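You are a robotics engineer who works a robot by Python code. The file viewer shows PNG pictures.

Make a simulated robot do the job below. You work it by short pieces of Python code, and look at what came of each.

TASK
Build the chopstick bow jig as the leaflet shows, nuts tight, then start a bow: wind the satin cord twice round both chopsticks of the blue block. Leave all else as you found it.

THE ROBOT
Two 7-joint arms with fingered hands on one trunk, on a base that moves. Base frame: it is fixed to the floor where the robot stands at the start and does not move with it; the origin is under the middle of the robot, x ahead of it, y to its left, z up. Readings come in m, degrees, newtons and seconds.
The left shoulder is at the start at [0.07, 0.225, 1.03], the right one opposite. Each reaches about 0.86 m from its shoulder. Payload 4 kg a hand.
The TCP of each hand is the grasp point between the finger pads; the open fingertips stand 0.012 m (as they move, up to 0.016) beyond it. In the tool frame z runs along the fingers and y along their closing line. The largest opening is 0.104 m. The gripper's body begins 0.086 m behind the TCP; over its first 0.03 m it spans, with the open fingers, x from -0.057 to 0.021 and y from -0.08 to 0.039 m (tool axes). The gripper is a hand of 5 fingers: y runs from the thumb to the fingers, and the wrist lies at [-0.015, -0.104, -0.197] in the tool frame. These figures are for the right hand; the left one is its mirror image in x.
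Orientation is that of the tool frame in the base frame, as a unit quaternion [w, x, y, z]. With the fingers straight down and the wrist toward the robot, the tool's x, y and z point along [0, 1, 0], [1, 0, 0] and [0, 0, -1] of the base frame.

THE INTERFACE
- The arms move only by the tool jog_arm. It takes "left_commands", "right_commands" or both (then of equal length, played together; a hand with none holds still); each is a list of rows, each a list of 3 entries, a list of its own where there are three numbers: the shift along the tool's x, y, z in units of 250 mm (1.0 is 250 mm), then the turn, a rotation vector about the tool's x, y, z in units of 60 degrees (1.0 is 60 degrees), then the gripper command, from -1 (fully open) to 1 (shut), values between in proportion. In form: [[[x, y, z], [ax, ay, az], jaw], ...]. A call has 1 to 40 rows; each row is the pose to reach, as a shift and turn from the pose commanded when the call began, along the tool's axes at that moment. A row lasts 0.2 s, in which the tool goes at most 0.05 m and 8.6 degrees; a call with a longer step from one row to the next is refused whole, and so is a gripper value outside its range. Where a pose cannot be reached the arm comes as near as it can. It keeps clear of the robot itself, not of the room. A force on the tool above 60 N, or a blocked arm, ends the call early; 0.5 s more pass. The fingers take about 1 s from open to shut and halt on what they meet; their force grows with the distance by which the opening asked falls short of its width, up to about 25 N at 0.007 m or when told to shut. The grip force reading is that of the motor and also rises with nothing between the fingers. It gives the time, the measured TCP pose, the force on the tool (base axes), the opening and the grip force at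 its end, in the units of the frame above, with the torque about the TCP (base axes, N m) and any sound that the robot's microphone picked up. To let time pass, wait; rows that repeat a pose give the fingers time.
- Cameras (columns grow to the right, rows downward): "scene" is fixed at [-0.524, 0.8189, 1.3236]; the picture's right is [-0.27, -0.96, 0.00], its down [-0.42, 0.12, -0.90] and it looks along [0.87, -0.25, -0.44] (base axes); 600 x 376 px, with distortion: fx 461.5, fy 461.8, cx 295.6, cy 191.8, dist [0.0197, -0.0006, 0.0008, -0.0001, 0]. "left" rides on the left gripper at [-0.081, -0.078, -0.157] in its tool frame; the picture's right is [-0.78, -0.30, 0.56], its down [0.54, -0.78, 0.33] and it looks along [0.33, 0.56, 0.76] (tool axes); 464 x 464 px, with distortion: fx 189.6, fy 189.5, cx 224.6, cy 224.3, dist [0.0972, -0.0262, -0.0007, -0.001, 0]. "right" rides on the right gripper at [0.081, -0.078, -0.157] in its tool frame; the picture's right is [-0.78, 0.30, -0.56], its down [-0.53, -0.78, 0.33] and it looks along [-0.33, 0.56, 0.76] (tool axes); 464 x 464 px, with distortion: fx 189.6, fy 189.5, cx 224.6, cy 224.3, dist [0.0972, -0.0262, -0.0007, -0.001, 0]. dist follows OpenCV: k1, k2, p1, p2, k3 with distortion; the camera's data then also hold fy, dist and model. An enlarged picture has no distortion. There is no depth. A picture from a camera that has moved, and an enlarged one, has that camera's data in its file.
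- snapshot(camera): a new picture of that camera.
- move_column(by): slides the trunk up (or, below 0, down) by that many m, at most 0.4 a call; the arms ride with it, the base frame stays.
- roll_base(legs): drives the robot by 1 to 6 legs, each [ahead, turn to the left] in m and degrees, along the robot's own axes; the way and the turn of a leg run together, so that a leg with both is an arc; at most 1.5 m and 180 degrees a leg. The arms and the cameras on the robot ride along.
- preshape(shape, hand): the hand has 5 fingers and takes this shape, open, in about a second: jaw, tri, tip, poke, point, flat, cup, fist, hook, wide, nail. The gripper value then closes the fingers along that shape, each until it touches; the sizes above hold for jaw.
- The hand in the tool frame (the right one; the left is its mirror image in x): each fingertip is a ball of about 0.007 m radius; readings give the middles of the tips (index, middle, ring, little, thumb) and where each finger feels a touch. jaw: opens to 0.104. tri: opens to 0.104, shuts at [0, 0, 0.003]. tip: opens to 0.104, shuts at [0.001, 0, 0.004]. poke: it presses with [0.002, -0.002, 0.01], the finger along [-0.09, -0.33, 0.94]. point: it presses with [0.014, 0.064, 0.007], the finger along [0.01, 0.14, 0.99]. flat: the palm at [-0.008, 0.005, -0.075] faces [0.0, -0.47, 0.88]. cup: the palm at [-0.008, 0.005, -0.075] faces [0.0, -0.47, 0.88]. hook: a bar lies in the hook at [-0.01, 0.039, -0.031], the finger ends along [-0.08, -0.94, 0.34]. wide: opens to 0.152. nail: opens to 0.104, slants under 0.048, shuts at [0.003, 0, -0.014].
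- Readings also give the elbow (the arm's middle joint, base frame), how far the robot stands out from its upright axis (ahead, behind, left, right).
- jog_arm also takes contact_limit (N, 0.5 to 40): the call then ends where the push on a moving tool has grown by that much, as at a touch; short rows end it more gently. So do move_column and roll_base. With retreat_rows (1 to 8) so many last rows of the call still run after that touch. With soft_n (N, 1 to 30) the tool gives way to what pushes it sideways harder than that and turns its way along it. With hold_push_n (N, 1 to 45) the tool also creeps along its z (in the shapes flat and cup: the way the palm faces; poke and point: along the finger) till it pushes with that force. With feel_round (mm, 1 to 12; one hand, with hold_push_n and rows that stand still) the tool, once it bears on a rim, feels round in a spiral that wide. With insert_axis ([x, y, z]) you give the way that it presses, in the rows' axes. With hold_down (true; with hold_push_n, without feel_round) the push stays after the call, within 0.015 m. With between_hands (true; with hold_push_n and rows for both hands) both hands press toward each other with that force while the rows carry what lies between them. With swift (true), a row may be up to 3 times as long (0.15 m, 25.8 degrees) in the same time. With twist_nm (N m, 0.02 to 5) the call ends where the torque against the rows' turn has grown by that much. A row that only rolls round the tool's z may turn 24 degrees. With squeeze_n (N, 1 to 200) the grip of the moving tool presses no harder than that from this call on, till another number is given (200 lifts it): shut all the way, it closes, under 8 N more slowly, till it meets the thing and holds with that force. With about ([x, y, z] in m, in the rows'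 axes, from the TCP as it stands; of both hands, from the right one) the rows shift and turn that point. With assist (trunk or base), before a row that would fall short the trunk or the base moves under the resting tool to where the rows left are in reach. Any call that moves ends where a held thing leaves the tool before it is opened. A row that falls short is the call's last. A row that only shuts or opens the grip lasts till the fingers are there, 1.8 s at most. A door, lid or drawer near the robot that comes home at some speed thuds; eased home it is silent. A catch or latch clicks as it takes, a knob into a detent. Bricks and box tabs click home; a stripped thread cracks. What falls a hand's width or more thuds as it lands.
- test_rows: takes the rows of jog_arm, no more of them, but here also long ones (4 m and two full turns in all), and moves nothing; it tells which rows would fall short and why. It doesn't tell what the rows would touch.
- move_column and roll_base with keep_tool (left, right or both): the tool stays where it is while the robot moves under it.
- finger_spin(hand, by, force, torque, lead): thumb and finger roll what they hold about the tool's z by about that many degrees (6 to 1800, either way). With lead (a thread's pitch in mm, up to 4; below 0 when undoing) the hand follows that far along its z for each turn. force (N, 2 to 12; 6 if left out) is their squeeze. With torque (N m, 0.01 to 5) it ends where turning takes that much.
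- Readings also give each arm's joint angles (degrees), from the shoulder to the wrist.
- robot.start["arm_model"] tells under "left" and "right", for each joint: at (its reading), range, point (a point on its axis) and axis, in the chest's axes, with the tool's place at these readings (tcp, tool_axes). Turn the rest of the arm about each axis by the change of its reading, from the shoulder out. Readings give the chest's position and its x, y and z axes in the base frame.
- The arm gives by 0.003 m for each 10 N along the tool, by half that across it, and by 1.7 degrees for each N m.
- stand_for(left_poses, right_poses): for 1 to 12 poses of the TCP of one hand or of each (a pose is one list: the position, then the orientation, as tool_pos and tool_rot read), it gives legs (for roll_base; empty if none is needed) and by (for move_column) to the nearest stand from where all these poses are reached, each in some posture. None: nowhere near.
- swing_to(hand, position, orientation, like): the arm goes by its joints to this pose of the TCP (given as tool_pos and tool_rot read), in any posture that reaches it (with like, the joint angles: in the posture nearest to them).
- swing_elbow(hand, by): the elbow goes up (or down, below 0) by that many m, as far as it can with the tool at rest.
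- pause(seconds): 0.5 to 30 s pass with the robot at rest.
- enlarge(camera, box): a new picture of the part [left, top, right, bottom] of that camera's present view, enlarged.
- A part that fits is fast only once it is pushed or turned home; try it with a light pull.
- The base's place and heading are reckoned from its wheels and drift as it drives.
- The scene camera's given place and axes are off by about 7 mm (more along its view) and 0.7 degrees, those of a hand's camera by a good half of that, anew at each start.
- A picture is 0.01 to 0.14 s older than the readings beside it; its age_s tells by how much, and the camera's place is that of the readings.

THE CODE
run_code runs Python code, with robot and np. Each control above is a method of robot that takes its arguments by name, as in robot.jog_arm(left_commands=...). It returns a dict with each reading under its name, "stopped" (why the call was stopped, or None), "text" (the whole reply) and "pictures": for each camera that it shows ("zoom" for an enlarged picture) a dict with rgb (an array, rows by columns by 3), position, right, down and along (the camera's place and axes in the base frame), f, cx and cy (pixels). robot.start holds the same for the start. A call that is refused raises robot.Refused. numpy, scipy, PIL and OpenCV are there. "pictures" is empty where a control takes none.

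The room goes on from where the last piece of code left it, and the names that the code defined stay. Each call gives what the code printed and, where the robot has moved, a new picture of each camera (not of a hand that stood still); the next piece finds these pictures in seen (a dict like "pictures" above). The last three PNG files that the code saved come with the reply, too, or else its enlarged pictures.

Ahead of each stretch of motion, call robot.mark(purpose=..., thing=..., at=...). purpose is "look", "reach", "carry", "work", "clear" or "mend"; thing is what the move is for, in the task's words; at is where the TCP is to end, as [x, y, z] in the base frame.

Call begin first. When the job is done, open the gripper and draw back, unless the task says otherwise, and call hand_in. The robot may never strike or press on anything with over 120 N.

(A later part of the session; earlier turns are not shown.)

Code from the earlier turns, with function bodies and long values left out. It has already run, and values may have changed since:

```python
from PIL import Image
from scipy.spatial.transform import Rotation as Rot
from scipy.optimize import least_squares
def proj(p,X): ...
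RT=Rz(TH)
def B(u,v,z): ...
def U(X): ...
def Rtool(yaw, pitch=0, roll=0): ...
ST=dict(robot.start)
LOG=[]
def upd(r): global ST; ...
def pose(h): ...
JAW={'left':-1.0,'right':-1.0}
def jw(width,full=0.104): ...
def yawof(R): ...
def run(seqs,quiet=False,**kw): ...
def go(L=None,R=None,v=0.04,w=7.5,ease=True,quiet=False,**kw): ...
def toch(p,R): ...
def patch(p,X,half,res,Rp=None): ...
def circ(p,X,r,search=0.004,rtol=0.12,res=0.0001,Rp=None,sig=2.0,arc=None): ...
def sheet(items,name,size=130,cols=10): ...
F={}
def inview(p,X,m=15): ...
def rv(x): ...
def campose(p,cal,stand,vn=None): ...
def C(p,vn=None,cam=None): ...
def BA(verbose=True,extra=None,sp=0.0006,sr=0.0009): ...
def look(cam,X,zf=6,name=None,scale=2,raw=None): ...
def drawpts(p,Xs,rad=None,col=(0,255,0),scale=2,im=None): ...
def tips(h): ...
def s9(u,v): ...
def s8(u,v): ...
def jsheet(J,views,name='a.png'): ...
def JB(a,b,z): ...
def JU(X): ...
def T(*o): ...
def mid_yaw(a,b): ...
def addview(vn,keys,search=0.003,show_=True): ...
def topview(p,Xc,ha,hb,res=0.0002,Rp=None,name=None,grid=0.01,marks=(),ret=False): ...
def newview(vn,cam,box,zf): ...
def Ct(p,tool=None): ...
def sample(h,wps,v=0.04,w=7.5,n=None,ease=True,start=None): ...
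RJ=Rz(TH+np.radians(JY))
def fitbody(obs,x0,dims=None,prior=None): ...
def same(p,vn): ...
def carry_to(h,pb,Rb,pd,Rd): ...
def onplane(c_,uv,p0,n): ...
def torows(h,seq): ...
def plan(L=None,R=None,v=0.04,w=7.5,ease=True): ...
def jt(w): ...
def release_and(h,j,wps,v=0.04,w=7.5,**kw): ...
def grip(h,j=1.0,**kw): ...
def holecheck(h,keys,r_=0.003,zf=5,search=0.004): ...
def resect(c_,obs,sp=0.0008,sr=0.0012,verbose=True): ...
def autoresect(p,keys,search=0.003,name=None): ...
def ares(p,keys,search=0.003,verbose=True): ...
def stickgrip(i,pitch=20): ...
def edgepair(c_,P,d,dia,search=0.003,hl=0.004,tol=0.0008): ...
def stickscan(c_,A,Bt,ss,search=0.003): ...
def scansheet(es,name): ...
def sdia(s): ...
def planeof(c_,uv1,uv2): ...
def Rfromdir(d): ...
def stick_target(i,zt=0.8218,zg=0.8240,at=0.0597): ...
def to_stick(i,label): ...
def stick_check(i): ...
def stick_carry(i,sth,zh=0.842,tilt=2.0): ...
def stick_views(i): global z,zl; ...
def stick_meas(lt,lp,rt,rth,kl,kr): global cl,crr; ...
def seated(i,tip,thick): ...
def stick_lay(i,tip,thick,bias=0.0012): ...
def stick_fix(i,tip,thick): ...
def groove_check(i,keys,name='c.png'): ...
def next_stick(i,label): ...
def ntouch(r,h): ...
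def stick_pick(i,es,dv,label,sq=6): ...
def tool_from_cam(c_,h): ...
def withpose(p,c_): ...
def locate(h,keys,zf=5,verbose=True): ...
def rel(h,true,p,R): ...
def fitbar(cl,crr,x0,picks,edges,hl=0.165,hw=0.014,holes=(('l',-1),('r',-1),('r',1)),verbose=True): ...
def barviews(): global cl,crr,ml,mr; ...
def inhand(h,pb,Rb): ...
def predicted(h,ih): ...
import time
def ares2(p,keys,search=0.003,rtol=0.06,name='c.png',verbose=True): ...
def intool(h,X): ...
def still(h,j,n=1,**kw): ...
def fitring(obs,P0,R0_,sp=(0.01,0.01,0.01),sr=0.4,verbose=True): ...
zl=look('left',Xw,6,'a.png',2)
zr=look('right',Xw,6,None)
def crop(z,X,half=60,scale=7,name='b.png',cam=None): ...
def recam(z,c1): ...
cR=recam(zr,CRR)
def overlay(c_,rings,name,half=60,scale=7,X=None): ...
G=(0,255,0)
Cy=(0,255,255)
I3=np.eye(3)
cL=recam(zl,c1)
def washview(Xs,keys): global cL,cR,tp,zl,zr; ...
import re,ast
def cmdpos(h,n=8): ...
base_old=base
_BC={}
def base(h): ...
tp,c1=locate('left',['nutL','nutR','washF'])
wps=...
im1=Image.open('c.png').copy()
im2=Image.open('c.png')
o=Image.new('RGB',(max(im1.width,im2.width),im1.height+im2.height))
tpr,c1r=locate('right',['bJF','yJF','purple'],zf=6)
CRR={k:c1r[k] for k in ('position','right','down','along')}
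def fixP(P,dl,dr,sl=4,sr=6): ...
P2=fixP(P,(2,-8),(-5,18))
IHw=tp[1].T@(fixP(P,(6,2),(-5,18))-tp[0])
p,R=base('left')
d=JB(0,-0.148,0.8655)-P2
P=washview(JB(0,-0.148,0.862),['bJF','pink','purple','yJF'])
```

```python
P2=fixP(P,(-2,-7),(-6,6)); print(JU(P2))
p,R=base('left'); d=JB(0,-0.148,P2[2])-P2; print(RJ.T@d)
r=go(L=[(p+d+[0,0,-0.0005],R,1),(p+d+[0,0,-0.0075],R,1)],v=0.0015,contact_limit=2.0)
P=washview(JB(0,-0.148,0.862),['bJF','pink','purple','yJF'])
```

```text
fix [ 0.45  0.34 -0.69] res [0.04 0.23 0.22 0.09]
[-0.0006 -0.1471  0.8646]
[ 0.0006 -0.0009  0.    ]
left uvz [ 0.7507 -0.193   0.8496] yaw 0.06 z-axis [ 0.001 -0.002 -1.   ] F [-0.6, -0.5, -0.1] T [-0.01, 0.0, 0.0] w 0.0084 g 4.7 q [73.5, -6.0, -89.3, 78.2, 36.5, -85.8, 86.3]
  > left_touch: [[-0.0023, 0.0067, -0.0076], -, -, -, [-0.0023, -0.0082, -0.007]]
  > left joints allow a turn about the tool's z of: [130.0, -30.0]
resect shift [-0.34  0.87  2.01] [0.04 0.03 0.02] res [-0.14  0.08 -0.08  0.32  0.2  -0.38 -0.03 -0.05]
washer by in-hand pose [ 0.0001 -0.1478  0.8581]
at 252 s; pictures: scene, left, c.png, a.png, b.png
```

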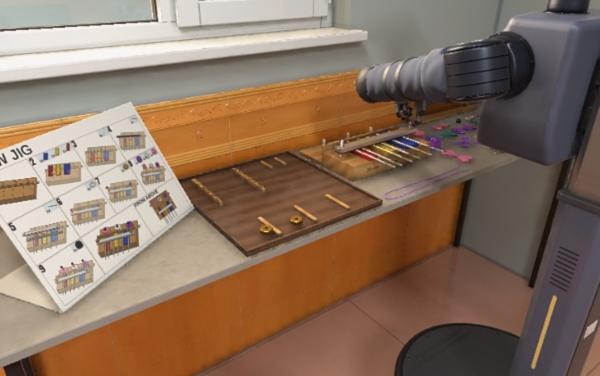

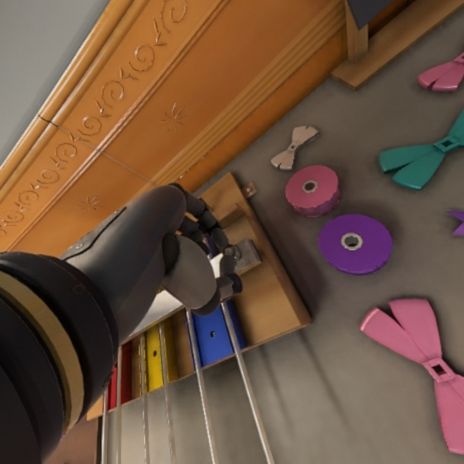

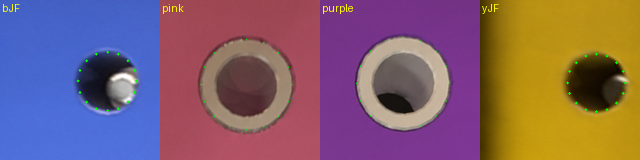

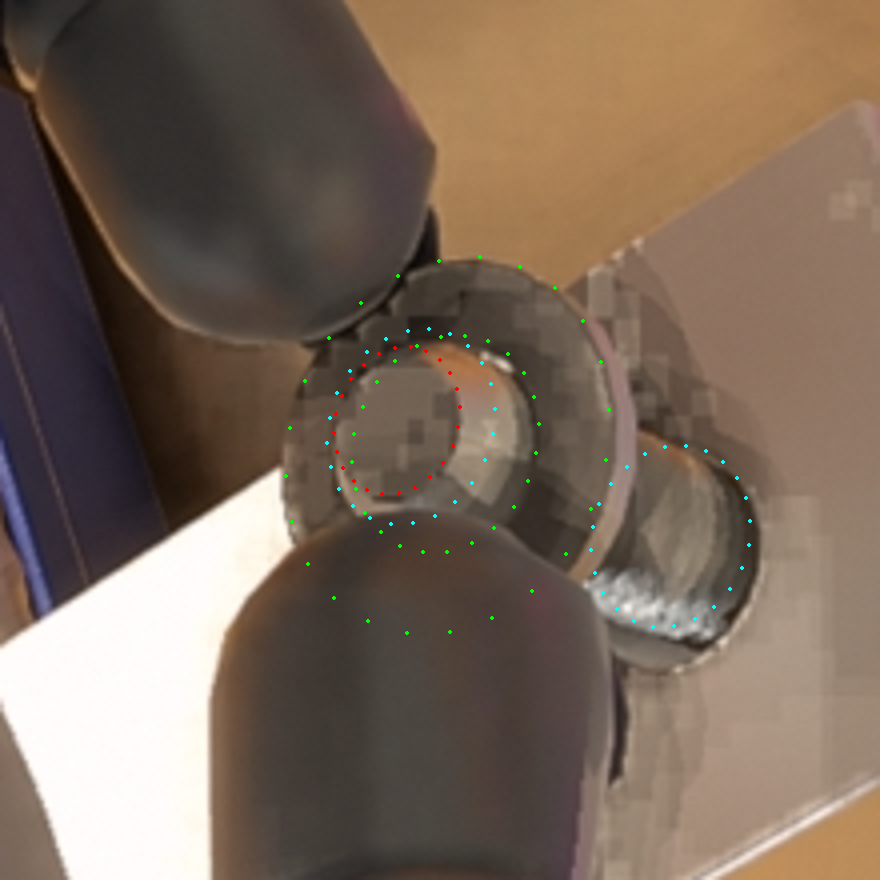

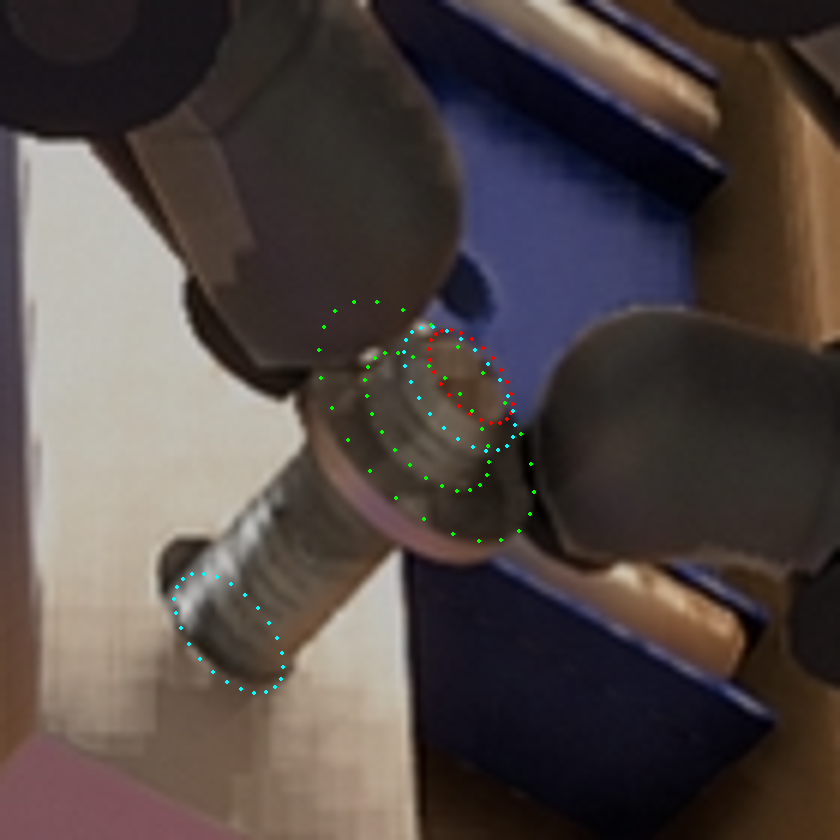

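```python
p,R=base('left'); j=jw(0.028)
robot.mark(purpose='clear',thing='second washer',at=[float(x) for x in p+[0,0,0.03]])
r=still('left',j,1)
z=look('right',JB(0,-0.148,0.85),6,'a.png',1.5)
nR=F['nutR'][0]; Rn=Rtool(20)
robot.mark(purpose='reach',thing='brass nut',at=[float(x) for x in np.r_[nR[:2],0.781]])
p,R=base('left')
wps=[(p+[0,0,0.032],R,j),(B(0.70,0.0,0.895),Rtool(5),j),(B(0.60,0.28,0.875),Rtool(15),j),(np.r_[nR[:2],0.818],Rn,j)]
r=go(L=wps)
r=upd(robot.preshape(shape='tip',hand='left')); JAW['left']=-1; print(ST['left_fingertips'])
z=look('left',nR,4,'b.png',2)
tp,c1=locate('left',['nutL','nutR']); print('cam',U(tp[0]),'cmd',U(base('left')[0]))
```

```text
left uvz [ 0.7506 -0.193   0.8497] yaw 0.06 z-axis [ 0.001 -0.002 -1.   ] F [-0.4, -0.8, -0.8] T [-0.03, -0.01, -0.04] w 0.0274 g 0.1 q [73.5, -6.0, -89.3, 78.2, 36.5, -85.8, 86.3]
  > left_mean force: [-0.07, 0.07, -0.08]
  > right_mean force: [-0.23, 0.12, -0.06]
  > left joints allow a turn about the tool's z of: [130.0, -30.0]
left uvz [0.5571 0.3973 0.8171] yaw 19.41 z-axis [-0.001 -0.004 -1.   ] F [0.1, 0.1, 0.7] T [-0.01, 0.0, 0.01] w 0.0274 g 0.1 q [59.1, 104.9, -96.9, 133.7, 24.1, -44.1, 83.0]
  > left joints allow a turn about the tool's z of: [30.0, -110.0]
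[[-0.0007, 0.0561, 0.0025], [0.0098, -0.004, -0.0466], [0.0251, -0.0081, -0.0557], [0.0369, -0.0085, -0.0625], [-0.0007, -0.0586, 0.0019]]
resect shift [ 1.8   2.95 -5.45] [-0.02 -0.03 -0.13] res [ 0.65 -1.75 -0.62  1.  ]
cam [0.5602 0.3988 0.812 ] cmd [0.5575 0.3975 0.8181]
at 259 s; pictures: scene, left, a.png, b.png, c.png
```

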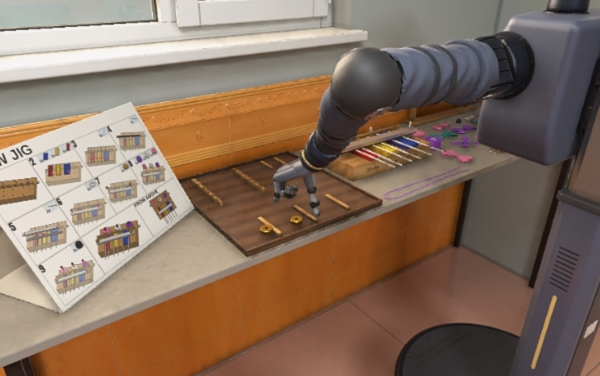

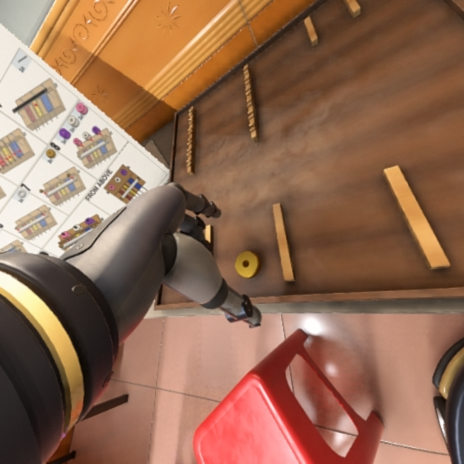

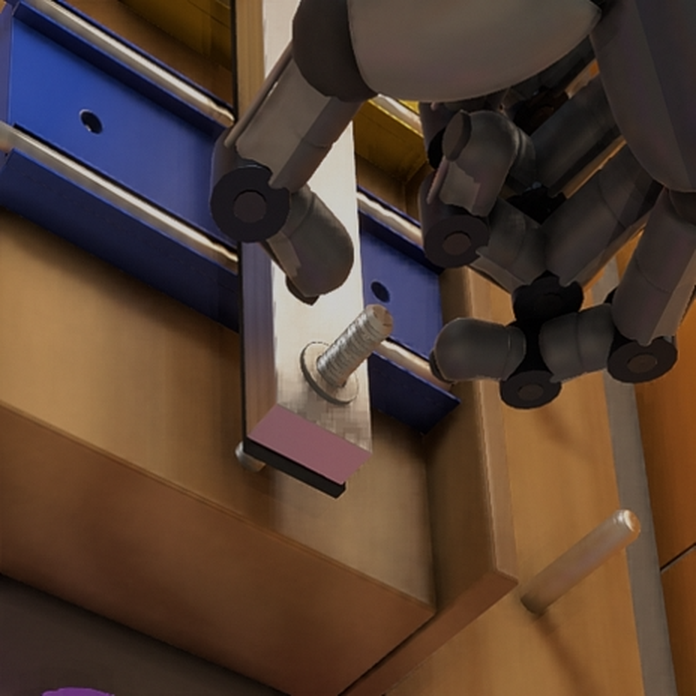

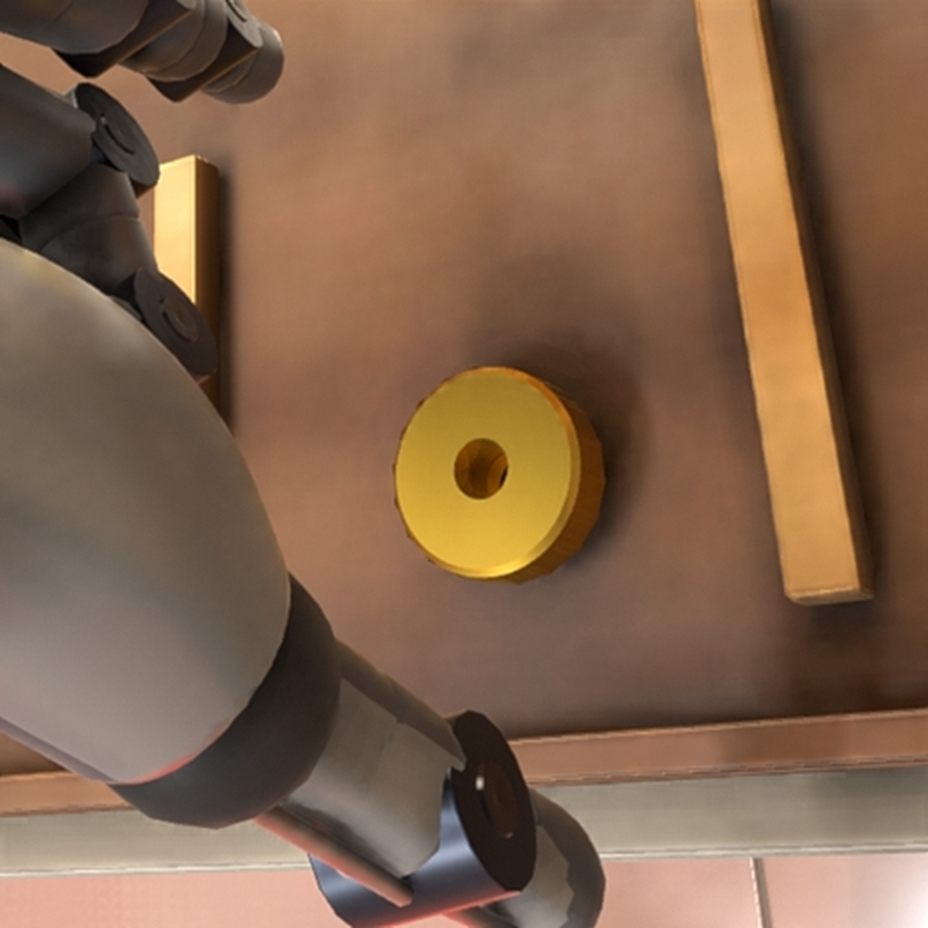

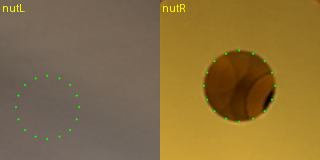

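```python
def cmdpose(h,n=8,amp=0.12):
    p,R=pose(h); ft=np.array(ST[h+'_fingertips']); rng=np.random.default_rng(len(LOG)); A=[]; Bb=[]
    dirs=[(1,0,0),(-1,0,0),(0,1,0),(0,-1,0),(0,0,-1),(0,0,0.5),(0.7,0.7,-0.3),(-0.7,-0.7,-0.3)][:n]
    for d in dirs:
        s=np.array(d)*amp+rng.uniform(-0.002,0.002,3)
        t=robot.test_rows(**{h+'_commands':[[[float(x) for x in s/0.25],[0,0,0],float(JAW[h])]]})['text']
        a=np.array(ast.literal_eval(re.search(r'\(base frame\): (\[\[.*?\]\])',t).group(1)))
        A+=list(ft+s); Bb+=list(a)
    A=np.array(A); Bb=np.array(Bb); rot,_=Rot.align_vectors(Bb-Bb.mean(0),A-A.mean(0)); Rc_=rot.as_matrix(); pc=Bb.mean(0)-Rc_@A.mean(0)
    return pc,Rc_,np.abs(Bb-pc-A@Rc_.T).max()
t0=time.time(); pc,Rc_,e=cmdpose('left'); print(U(pc),yawof(Rc_),RT.T@Rc_[:,2],e,time.time()-t0)
def base(h):
    key=(h,len(LOG))
    if key not in _BC:
        p,R=base_old(h)
        try:
            pc,Rc_,e=cmdpose(h)
            if np.linalg.norm(pc-p)<0.025 and e<0.003: p,R=pc,Rc_
            else: print('cmdpose odd',e,np.linalg.norm(pc-p))
        except Exception as ex: print('cmdpose failed',ex)
        _BC[key]=(p,R)
    return _BC[key][0].copy(),_BC[key][1].copy()
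_BC.clear()
hc=holecheck('left',['nutR'])
d=circ(Ct(z),nR,0.0138,search=0.003); print(U(d['X']),d['r'])
```

```text
[0.5577 0.3977 0.8182] 19.791576212357274 [ 0.0006  0.0006 -1.    ] 0.0022119450770929083 1.5657415390014648
nutR [-0.75  0.05  0.  ] r 4.31 s 1.11
[0.5537 0.3959 0.7823] 0.014765833008252958
at 259 s; pictures: scene, c.png
```

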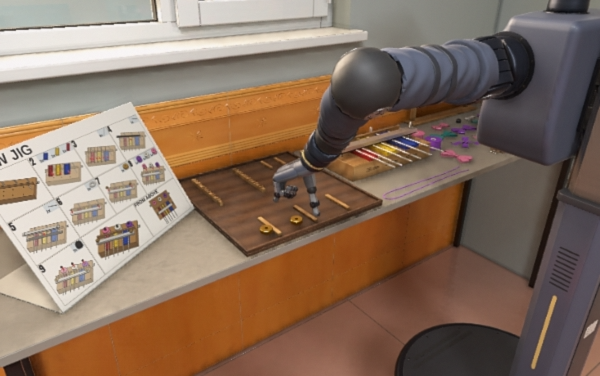

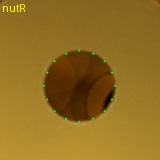

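```python
def cmdpose(h,n=8,amp=0.12):
    ft=np.array(ST[h+'_fingertips']); rng=np.random.default_rng(len(LOG)); A=[]; Bb=[]
    dirs=[(1,0,0),(-1,0,0),(0,1,0),(0,-1,0),(0,0,-1),(0,0,0.5),(0.7,0.7,-0.3),(-0.7,-0.7,-0.3)][:n]
    for d in dirs:
        s=np.array(d)*amp+rng.uniform(-0.002,0.002,3)
        t=robot.test_rows(**{h+'_commands':[[[float(x) for x in s/0.25],[0,0,0],float(JAW[h])]]})['text']
        a=np.array(ast.literal_eval(re.search(r'\(base frame\): (\[\[.*?\]\])',t).group(1)))
        A.append(s); Bb.append(a.mean(0))
    A=np.array(A); Bb=np.array(Bb); rot,_=Rot.align_vectors(Bb-Bb.mean(0),A-A.mean(0)); Rc_=rot.as_matrix(); pc=Bb.mean(0)-Rc_@(A.mean(0)+ft.mean(0))
    return pc,Rc_,np.abs(Bb-pc-(A+ft.mean(0))@Rc_.T).max()
_BC.clear(); print(cmdpose('left')[2])
nR=F['nutR'][0]; mid=np.array([-0.001,-0.001,0.0035]); j=jw(0.040)
pd=np.r_[nR[:2],0.778]-Rn@mid
r=go(L=[(pd+[0,0,0.022],Rn,jw(0.046)),(pd,Rn,j)],v=0.008,contact_limit=2.0)
hc=holecheck('left',['nutR']); ft=np.array(ST['left_fingertips']); print(intool('left',hc['nutR']),(ft[0]+ft[4])/2,ft[0],ft[4],U(base('left')[0]))
z=look('left',nR,5,'a.png',2); z=look('scene',nR,6,'b.png',1.5)
```

```text
0.0003675601570111188
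left uvz [0.5553 0.3978 0.7811] yaw 19.92 z-axis [-0.003 -0.003 -1.   ] F [1.2, -0.3, 0.6] T [0.0, -0.01, -0.02] w 0.0376 g 0.1 q [57.9, 100.8, -102.5, 130.3, 14.4, -43.2, 91.5]
  > left joints allow a turn about the tool's z of: [30.0, -110.0]
nutR [-0.09 -0.74  0.  ] r 4.31 s 0.93
[-0.0016 -0.0013 -0.0012] [ 0.0001 -0.0021  0.0037] [-0.0001  0.0234  0.0038] [ 0.0003 -0.0277  0.0035] [0.555  0.3979 0.7815]
at 261 s; pictures: scene, left, c.png, a.png, b.png
```

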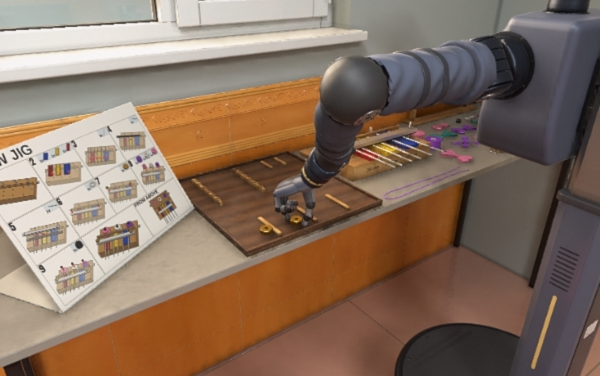

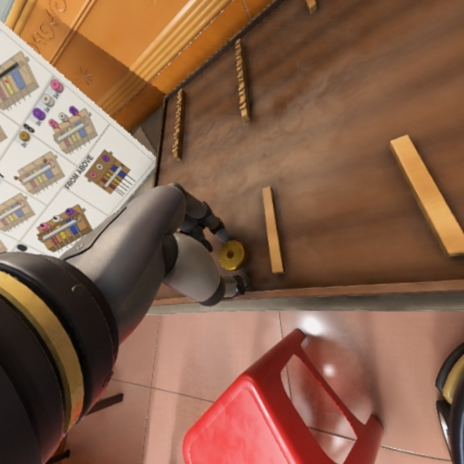

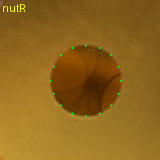

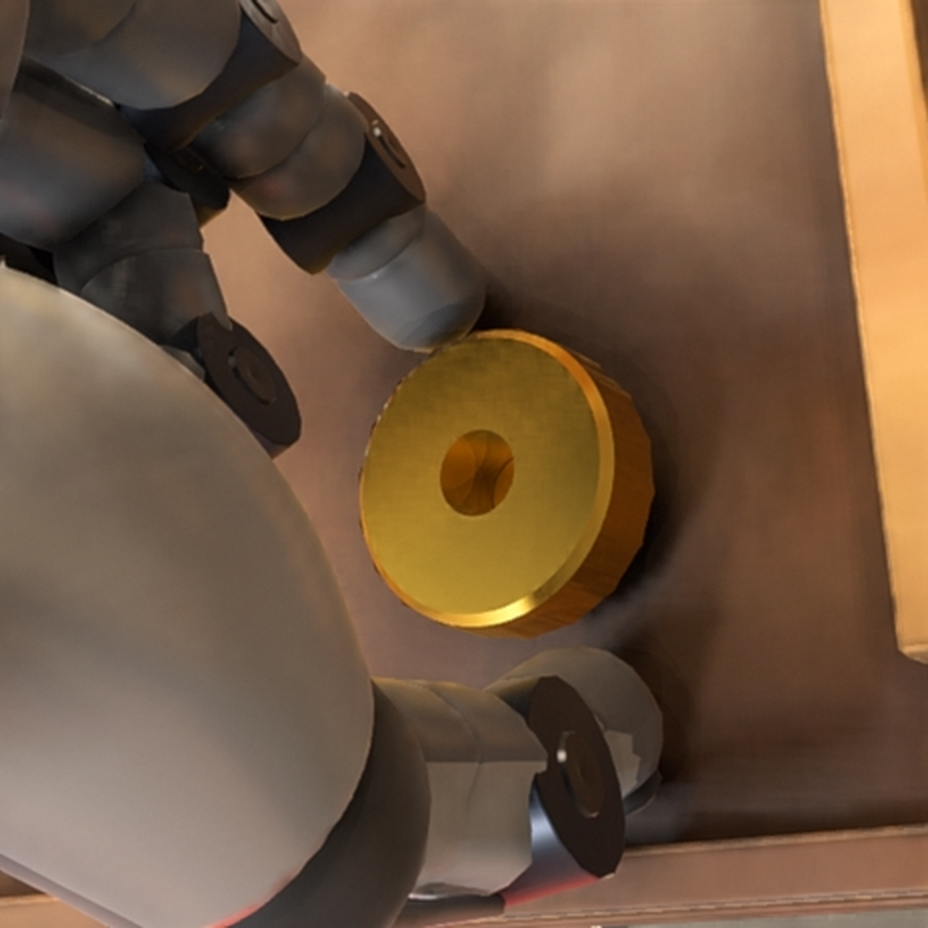

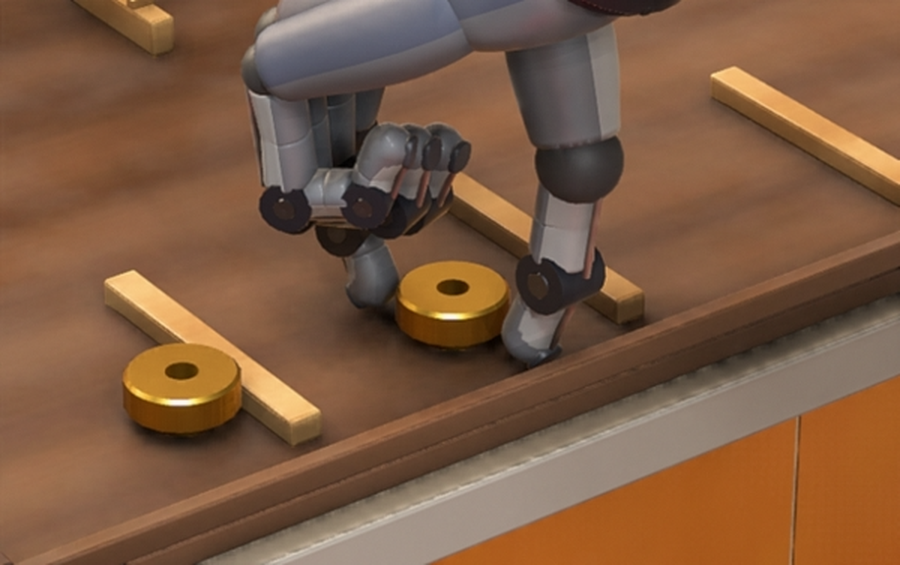

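```python
p,R=base('left'); p1=p+R@[-0.0011,0.0002,0]
r=run({'left':[(p1,R,j),(p1,R,1)]},squeeze_n=8)
if ST['left_grasp_force']<5: r=still('left',1,3,squeeze_n=8)
robot.mark(purpose='carry',thing='brass nut',at=[float(x) for x in JB(0,-0.148,0.875)])
p,R=base('left'); r=go(L=[(p+[0,0,0.035],R,1)],v=0.012)
print(ST['left_fingertips'])
p,R=pose('left'); Xn=p+R@[-0.0005,-0.001,-0.0015]
z=look('left',Xn,6,'a.png',2); c_=Ct(z)
d1=circ(c_,Xn,0.0042,search=0.003); d2=circ(c_,Xn,0.0138,search=0.003,rtol=0.03); print(intool('left',d1['X']),d1['r'],intool('left',d2['X']),d2['r'])
z2=look('scene',Xn,6,'b.png',1.5)
```

```text
left uvz [0.5556 0.3973 0.7803] yaw 20.07 z-axis [-0.004 -0.001 -1.   ] F [0.9, -0.5, 0.4] T [0.04, -0.01, -0.01] w 0.0242 g 7.8 q [57.9, 100.5, -102.4, 130.3, 14.5, -43.5, 91.5]
  > left_touch: [[-0.0002, 0.0152, 0.0035], -, -, -, [-0.0005, -0.0138, 0.0024]]
  > left joints allow a turn about the tool's z of: [30.0, -110.0]
left uvz [0.5559 0.395  0.8154] yaw 20.07 z-axis [-0.004 -0.001 -1.   ] F [-0.2, -1.0, -0.1] T [0.01, -0.02, -0.02] w 0.0238 g 7.9 q [58.3, 104.9, -96.7, 134.2, 23.0, -44.7, 84.5]
  > left_touch: [[0.0003, 0.0144, 0.0031], -, -, -, [-0.0007, -0.0141, 0.003]]
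  > left joints allow a turn about the tool's z of: [30.0, -110.0]
[[0.0001, 0.0187, 0.0038], [0.0083, -0.002, -0.0587], [0.0254, -0.0052, -0.0655], [0.0367, -0.0055, -0.0701], [0.0001, -0.0205, 0.0028]]
[-0.0001  0.0001 -0.0015] 0.004296261556232861 [-0.0001  0.0002 -0.0015] 0.013851731649874598
at 264 s; pictures: scene, left, a.png, b.png
```

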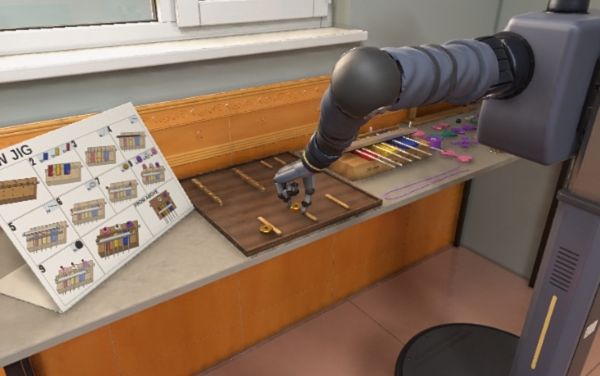

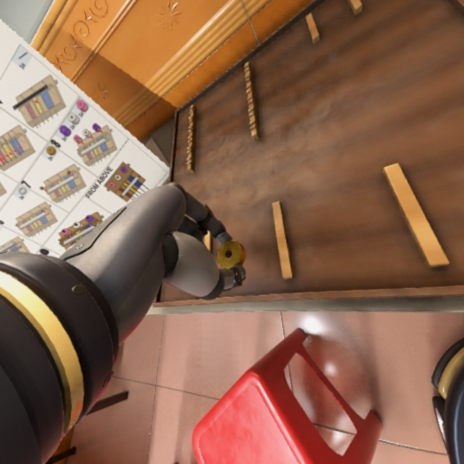

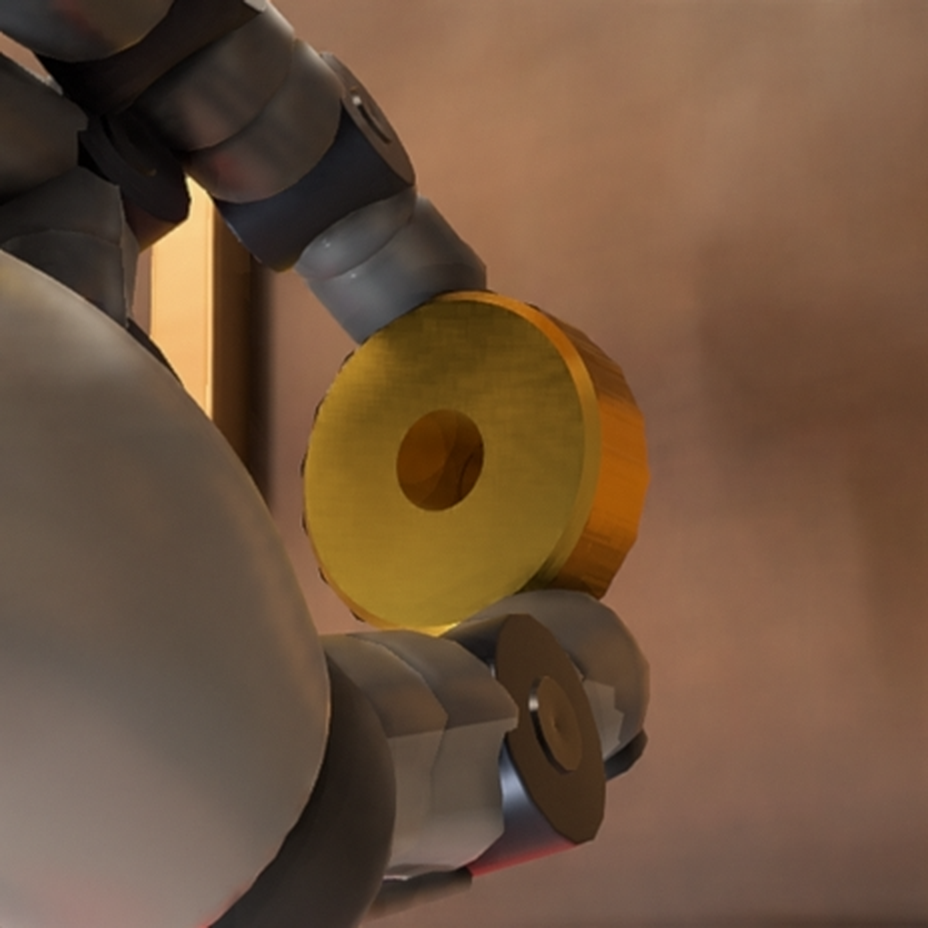

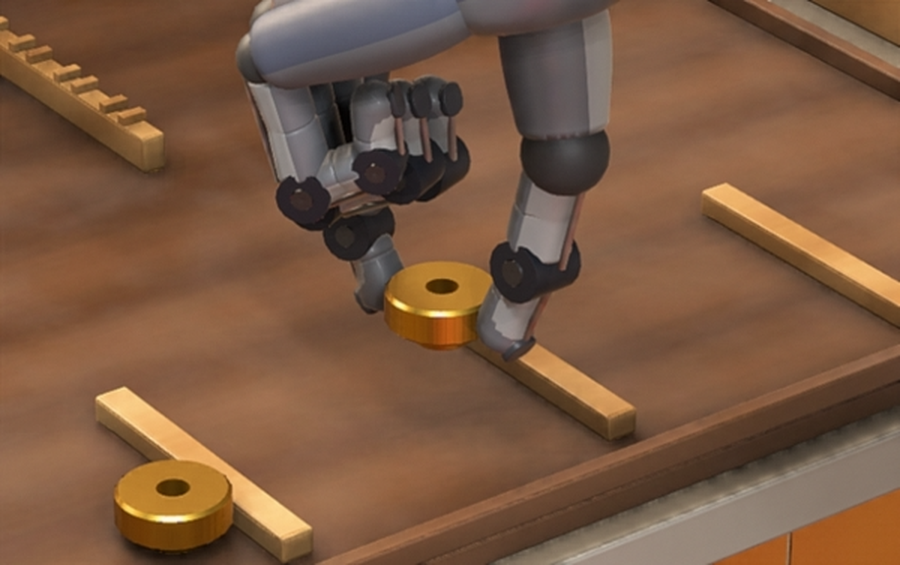

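```python
IHn=np.array([-0.0001,0.0001,-0.0015]); Rd=Rtool(0); pd=JB(0,-0.148,0.862+0.004+0.0154)-Rd@IHn
wps=[(B(0.59,0.33,0.865),Rtool(17),1),(B(0.70,0.03,0.905),Rtool(5),1),(pd+RT@[0,0.015,0.014],Rd,1),(pd,Rd,1)]
r=go(L=wps,v=0.034,w=6)
def nutview(Xs,keys):
    global tp,cL,cR,zl,zr,IHn
    p,R=pose('left'); Xw=p+R@IHn
    zl=look('left',Xw,6); zr=look('right',Xw,6)
    tp,c1=locate('left',keys,zf=6); cL=recam(zl,c1); cR=recam(zr,CRR)
    P=tp[0]+tp[1]@IHn; d=circ(cL,P,0.0042,search=0.002); P=d['X']; print('nut top',JU(P),'in tool',tp[1].T@(P-tp[0]),'tilt',RJ.T@tp[1][:,2],'cam',U(tp[0]),'cmd',U(base('left')[0]))
    rings=[(P,I3,0.0138,G),(P,I3,0.0042,G),(P-[0,0,0.0102],I3,0.015,G),(P-[0,0,0.0154],I3,0.008,(255,255,0)),(Xs,I3,0.003,(255,0,0)),(Xs-[0,0,0.001],I3,0.004,Cy),(np.r_[Xs[:2],0.8416],I3,0.004,Cy),(np.r_[Xs[:2],0.8416],I3,0.008,Cy)]
    overlay(cL,rings,'a.png',150,3,X=P-[0,0,0.012]); overlay(cR,rings,'b.png',88,5,X=P-[0,0,0.016]); return P
P=nutview(JB(0,-0.148,0.862),['bJF','pink','purple','yJF'])
```

```text
left uvz [ 0.7509 -0.1949  0.8784] yaw -0.04 z-axis [-0.002 -0.001 -1.   ] F [0.7, -0.1, -1.1] T [-0.01, 0.0, -0.01] w 0.0238 g 8.4 q [75.5, -6.6, -87.3, 78.8, 38.2, -88.2, 85.2]
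  > left_touch: [[-0.0004, 0.0157, 0.0044], -, -, -, [-0.0001, -0.0139, 0.0026]]
  > left joints allow a turn about the tool's z of: [130.0, -30.0]
resect shift [-0.54 -0.14  1.3 ] [0.02 0.03 0.05] res [-0.01  0.07 -0.1   0.28  0.17 -0.4  -0.08  0.  ]
nut top [ 0.0007 -0.1469  0.8812] in tool [-0.0001  0.0003 -0.0015] tilt [-0.002  -0.0006 -1.    ] cam [ 0.7502 -0.1947  0.8797] cmd [ 0.7501 -0.1956  0.8794]
at 269 s; pictures: scene, left, c.png, a.png, b.png
```

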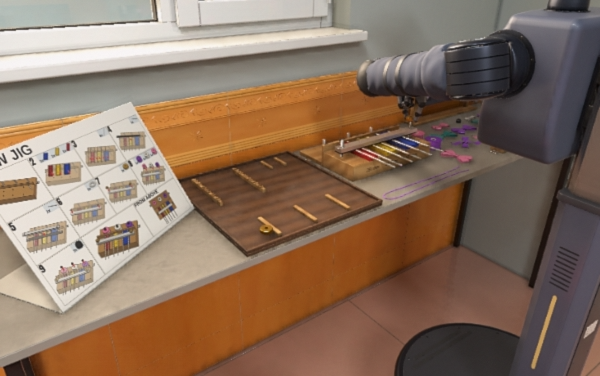

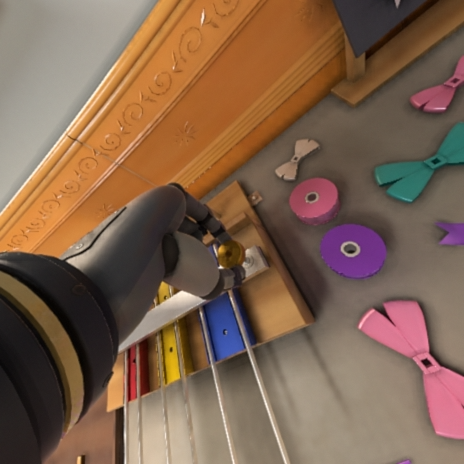

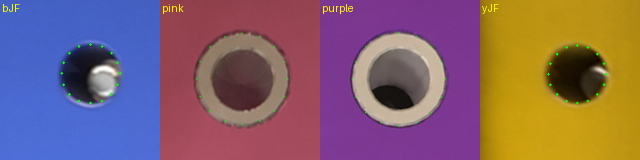

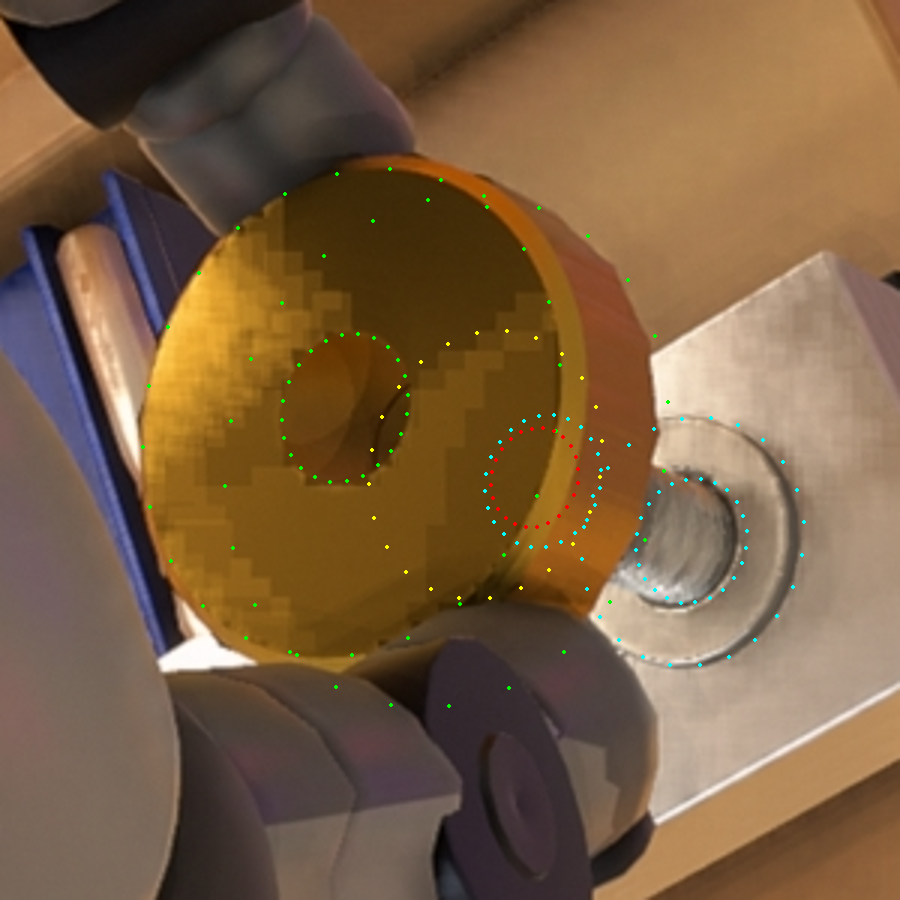

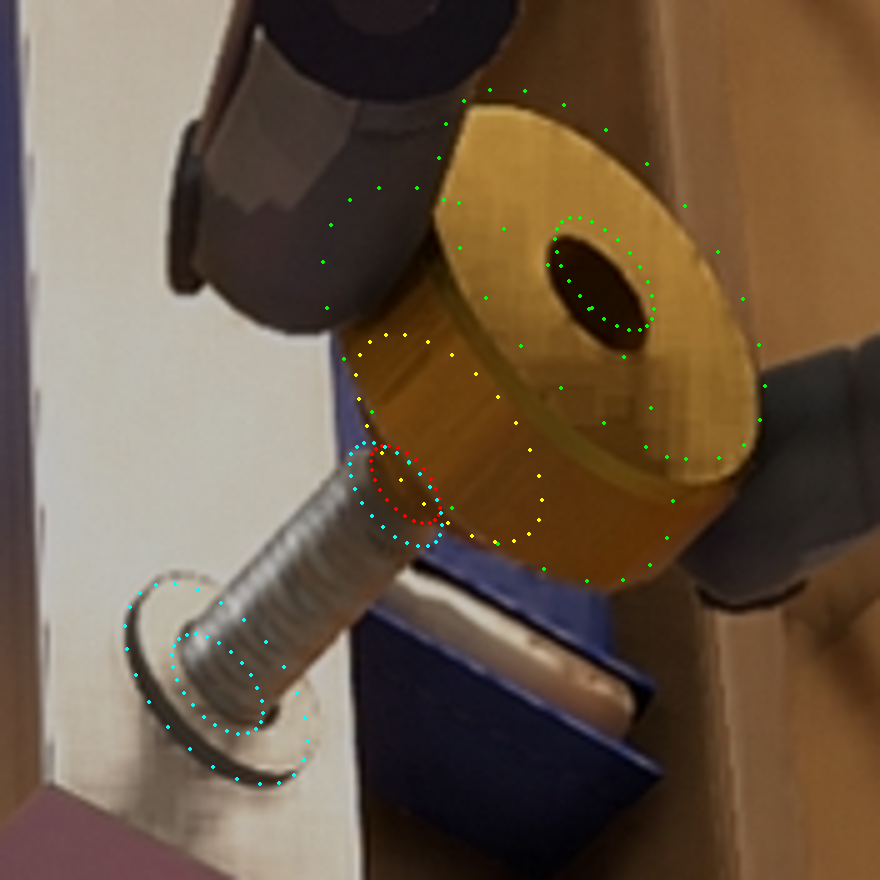

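```python
P2=fixP(P,(5,0),(-8,23),3,5); print(JU(P2), tp[1].T@(P2-tp[0]))
```

```text
fix [ 1.01  0.63 -2.01] res [-0.02 -0.12 -0.11 -0.05]
[ 0.0017 -0.1463  0.8792] [0.0005 0.0013 0.0005]
at 269 s; pictures: none, as the robot has not moved
```

```python
p,R=base('left'); d=JB(0,-0.148,0.8787)-P2
r=go(L=[(p+d*[0.9,0.9,1],R,1)],v=0.002,contact_limit=2)
IHn=tp[1].T@(P2-tp[0])
P=nutview(JB(0,-0.148,0.862),['bJF','pink','purple','yJF'])
```

```text
left uvz [ 0.7497 -0.1969  0.8795] yaw -0.04 z-axis [ 0.  0. -1.] F [-1.5, -0.2, -1.0] T [-0.02, 0.03, 0.01] w 0.0238 g 7.7 q [75.4, -6.8, -87.3, 78.9, 38.0, -88.4, 85.5]
  > left_touch: [[0.0002, 0.0151, 0.0036], -, -, -, [-0.0001, -0.0143, 0.003]]
  > left joints allow a turn about the tool's z of: [130.0, -30.0]
resect shift [-1.13 -0.85  0.35] [-0.01  0.04  0.04] res [-0.07  0.11 -0.09  0.29  0.21 -0.38 -0.01 -0.03]
nut top [-0.0002 -0.1485  0.8793] in tool [0.0008 0.0013 0.0005] tilt [-0.0007  0.0001 -1.    ] cam [ 0.7482 -0.1973  0.8798] cmd [ 0.7486 -0.1973  0.8789]
at 270 s; pictures: scene, left, c.png, a.png, b.png
```

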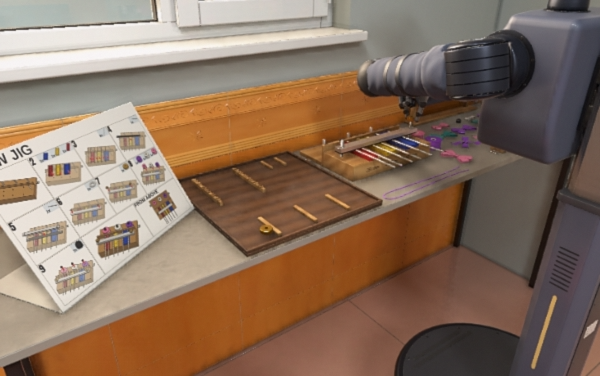

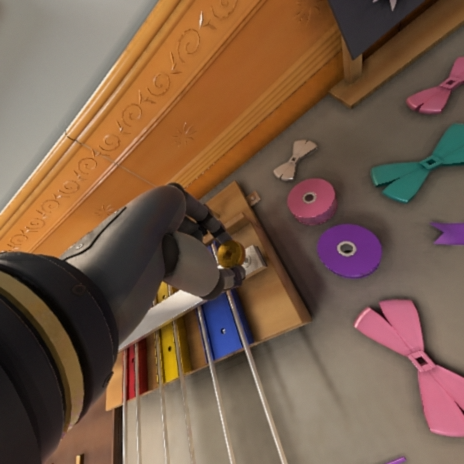

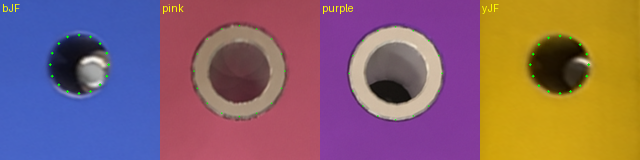

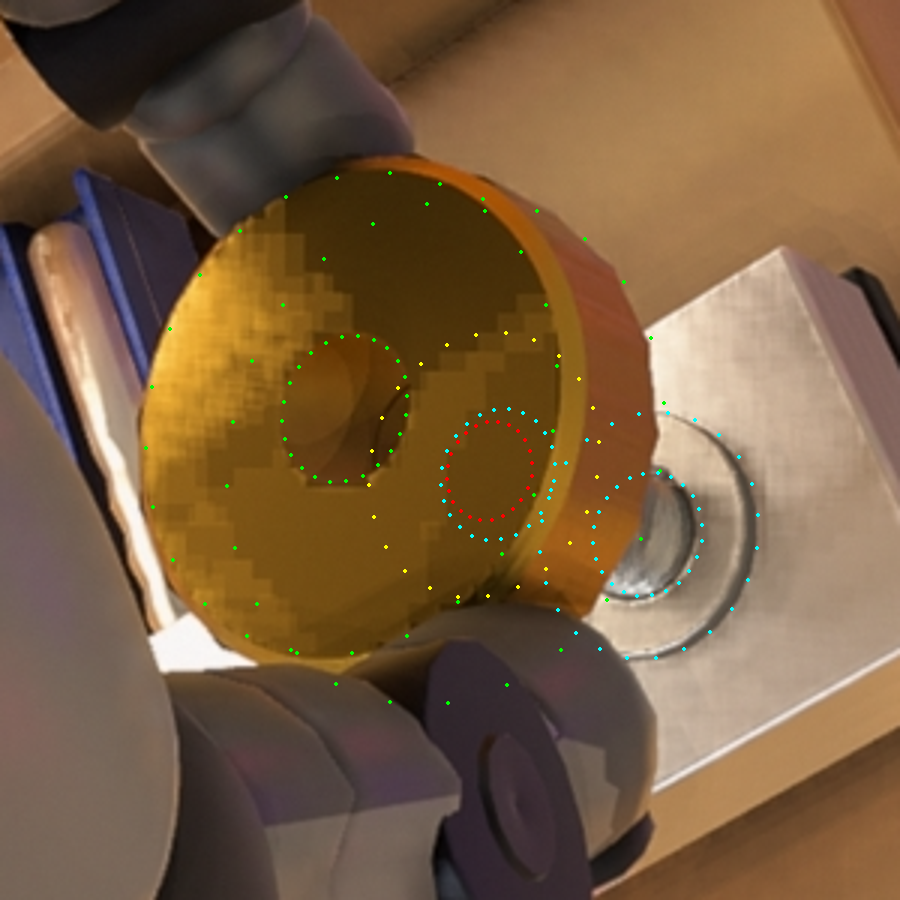

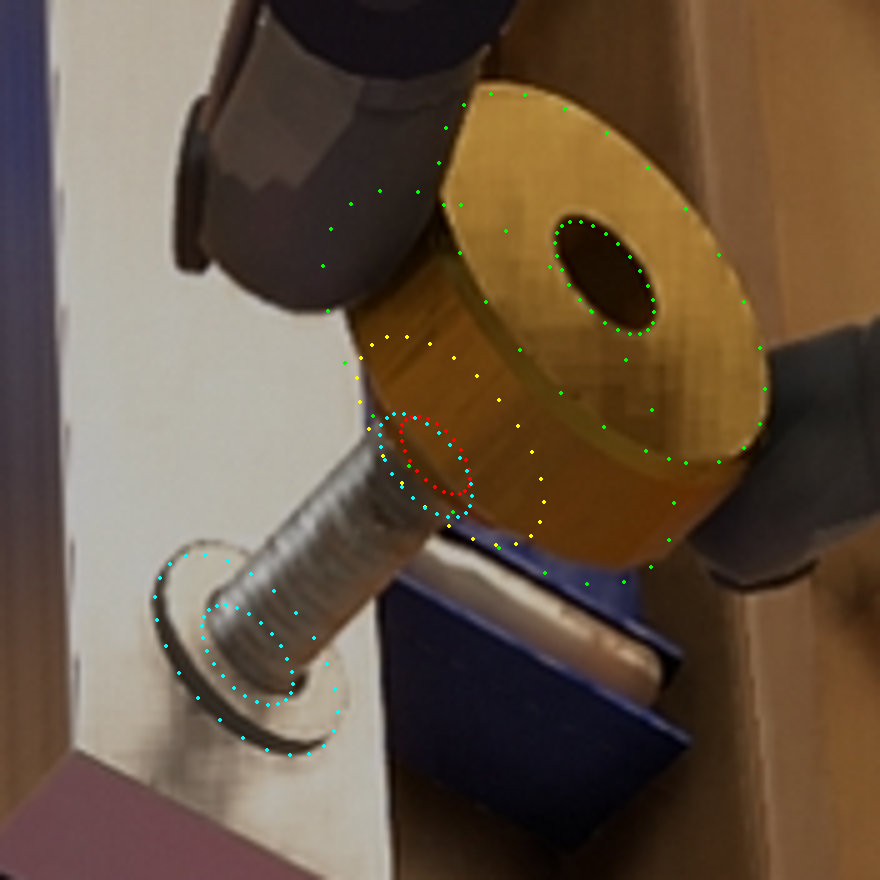

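```python
p,R=base('left')
r=go(L=[(p+RJ@[0.0001,0.0004,-0.002],R,1),(p+RJ@[0.0001,0.0004,-0.012],R,1)],v=0.002,contact_limit=2.5)
P=nutview(JB(0,-0.148,0.862),['bJF','pink','purple','yJF'])
```

```text
left uvz [ 0.7488 -0.196   0.8663] yaw 0.06 z-axis [-0.002 -0.001 -1.   ] F [1.0, 0.3, -0.5] T [-0.03, 0.04, 0.02] w 0.0238 g 7.9 q [74.2, -6.8, -88.1, 78.4, 37.0, -87.4, 85.8]
  > left_touch: [[-0.0003, 0.0149, 0.0039], -, -, -, [0.0001, -0.014, 0.0027]]
  > left joints allow a turn about the tool's z of: [130.0, -30.0]
resect shift [-0.19 -0.84  1.21] [0.   0.02 0.01] res [-0.05  0.13 -0.1   0.25  0.24 -0.32 -0.06 -0.09]
nut top [-0.0001 -0.1479  0.867 ] in tool [0.0008 0.0013 0.0005] tilt [-0.002  -0.0009 -1.    ] cam [ 0.7483 -0.1967  0.8675] cmd [ 0.7487 -0.1968  0.867 ]
at 272 s; pictures: scene, left, c.png, a.png, b.png
```

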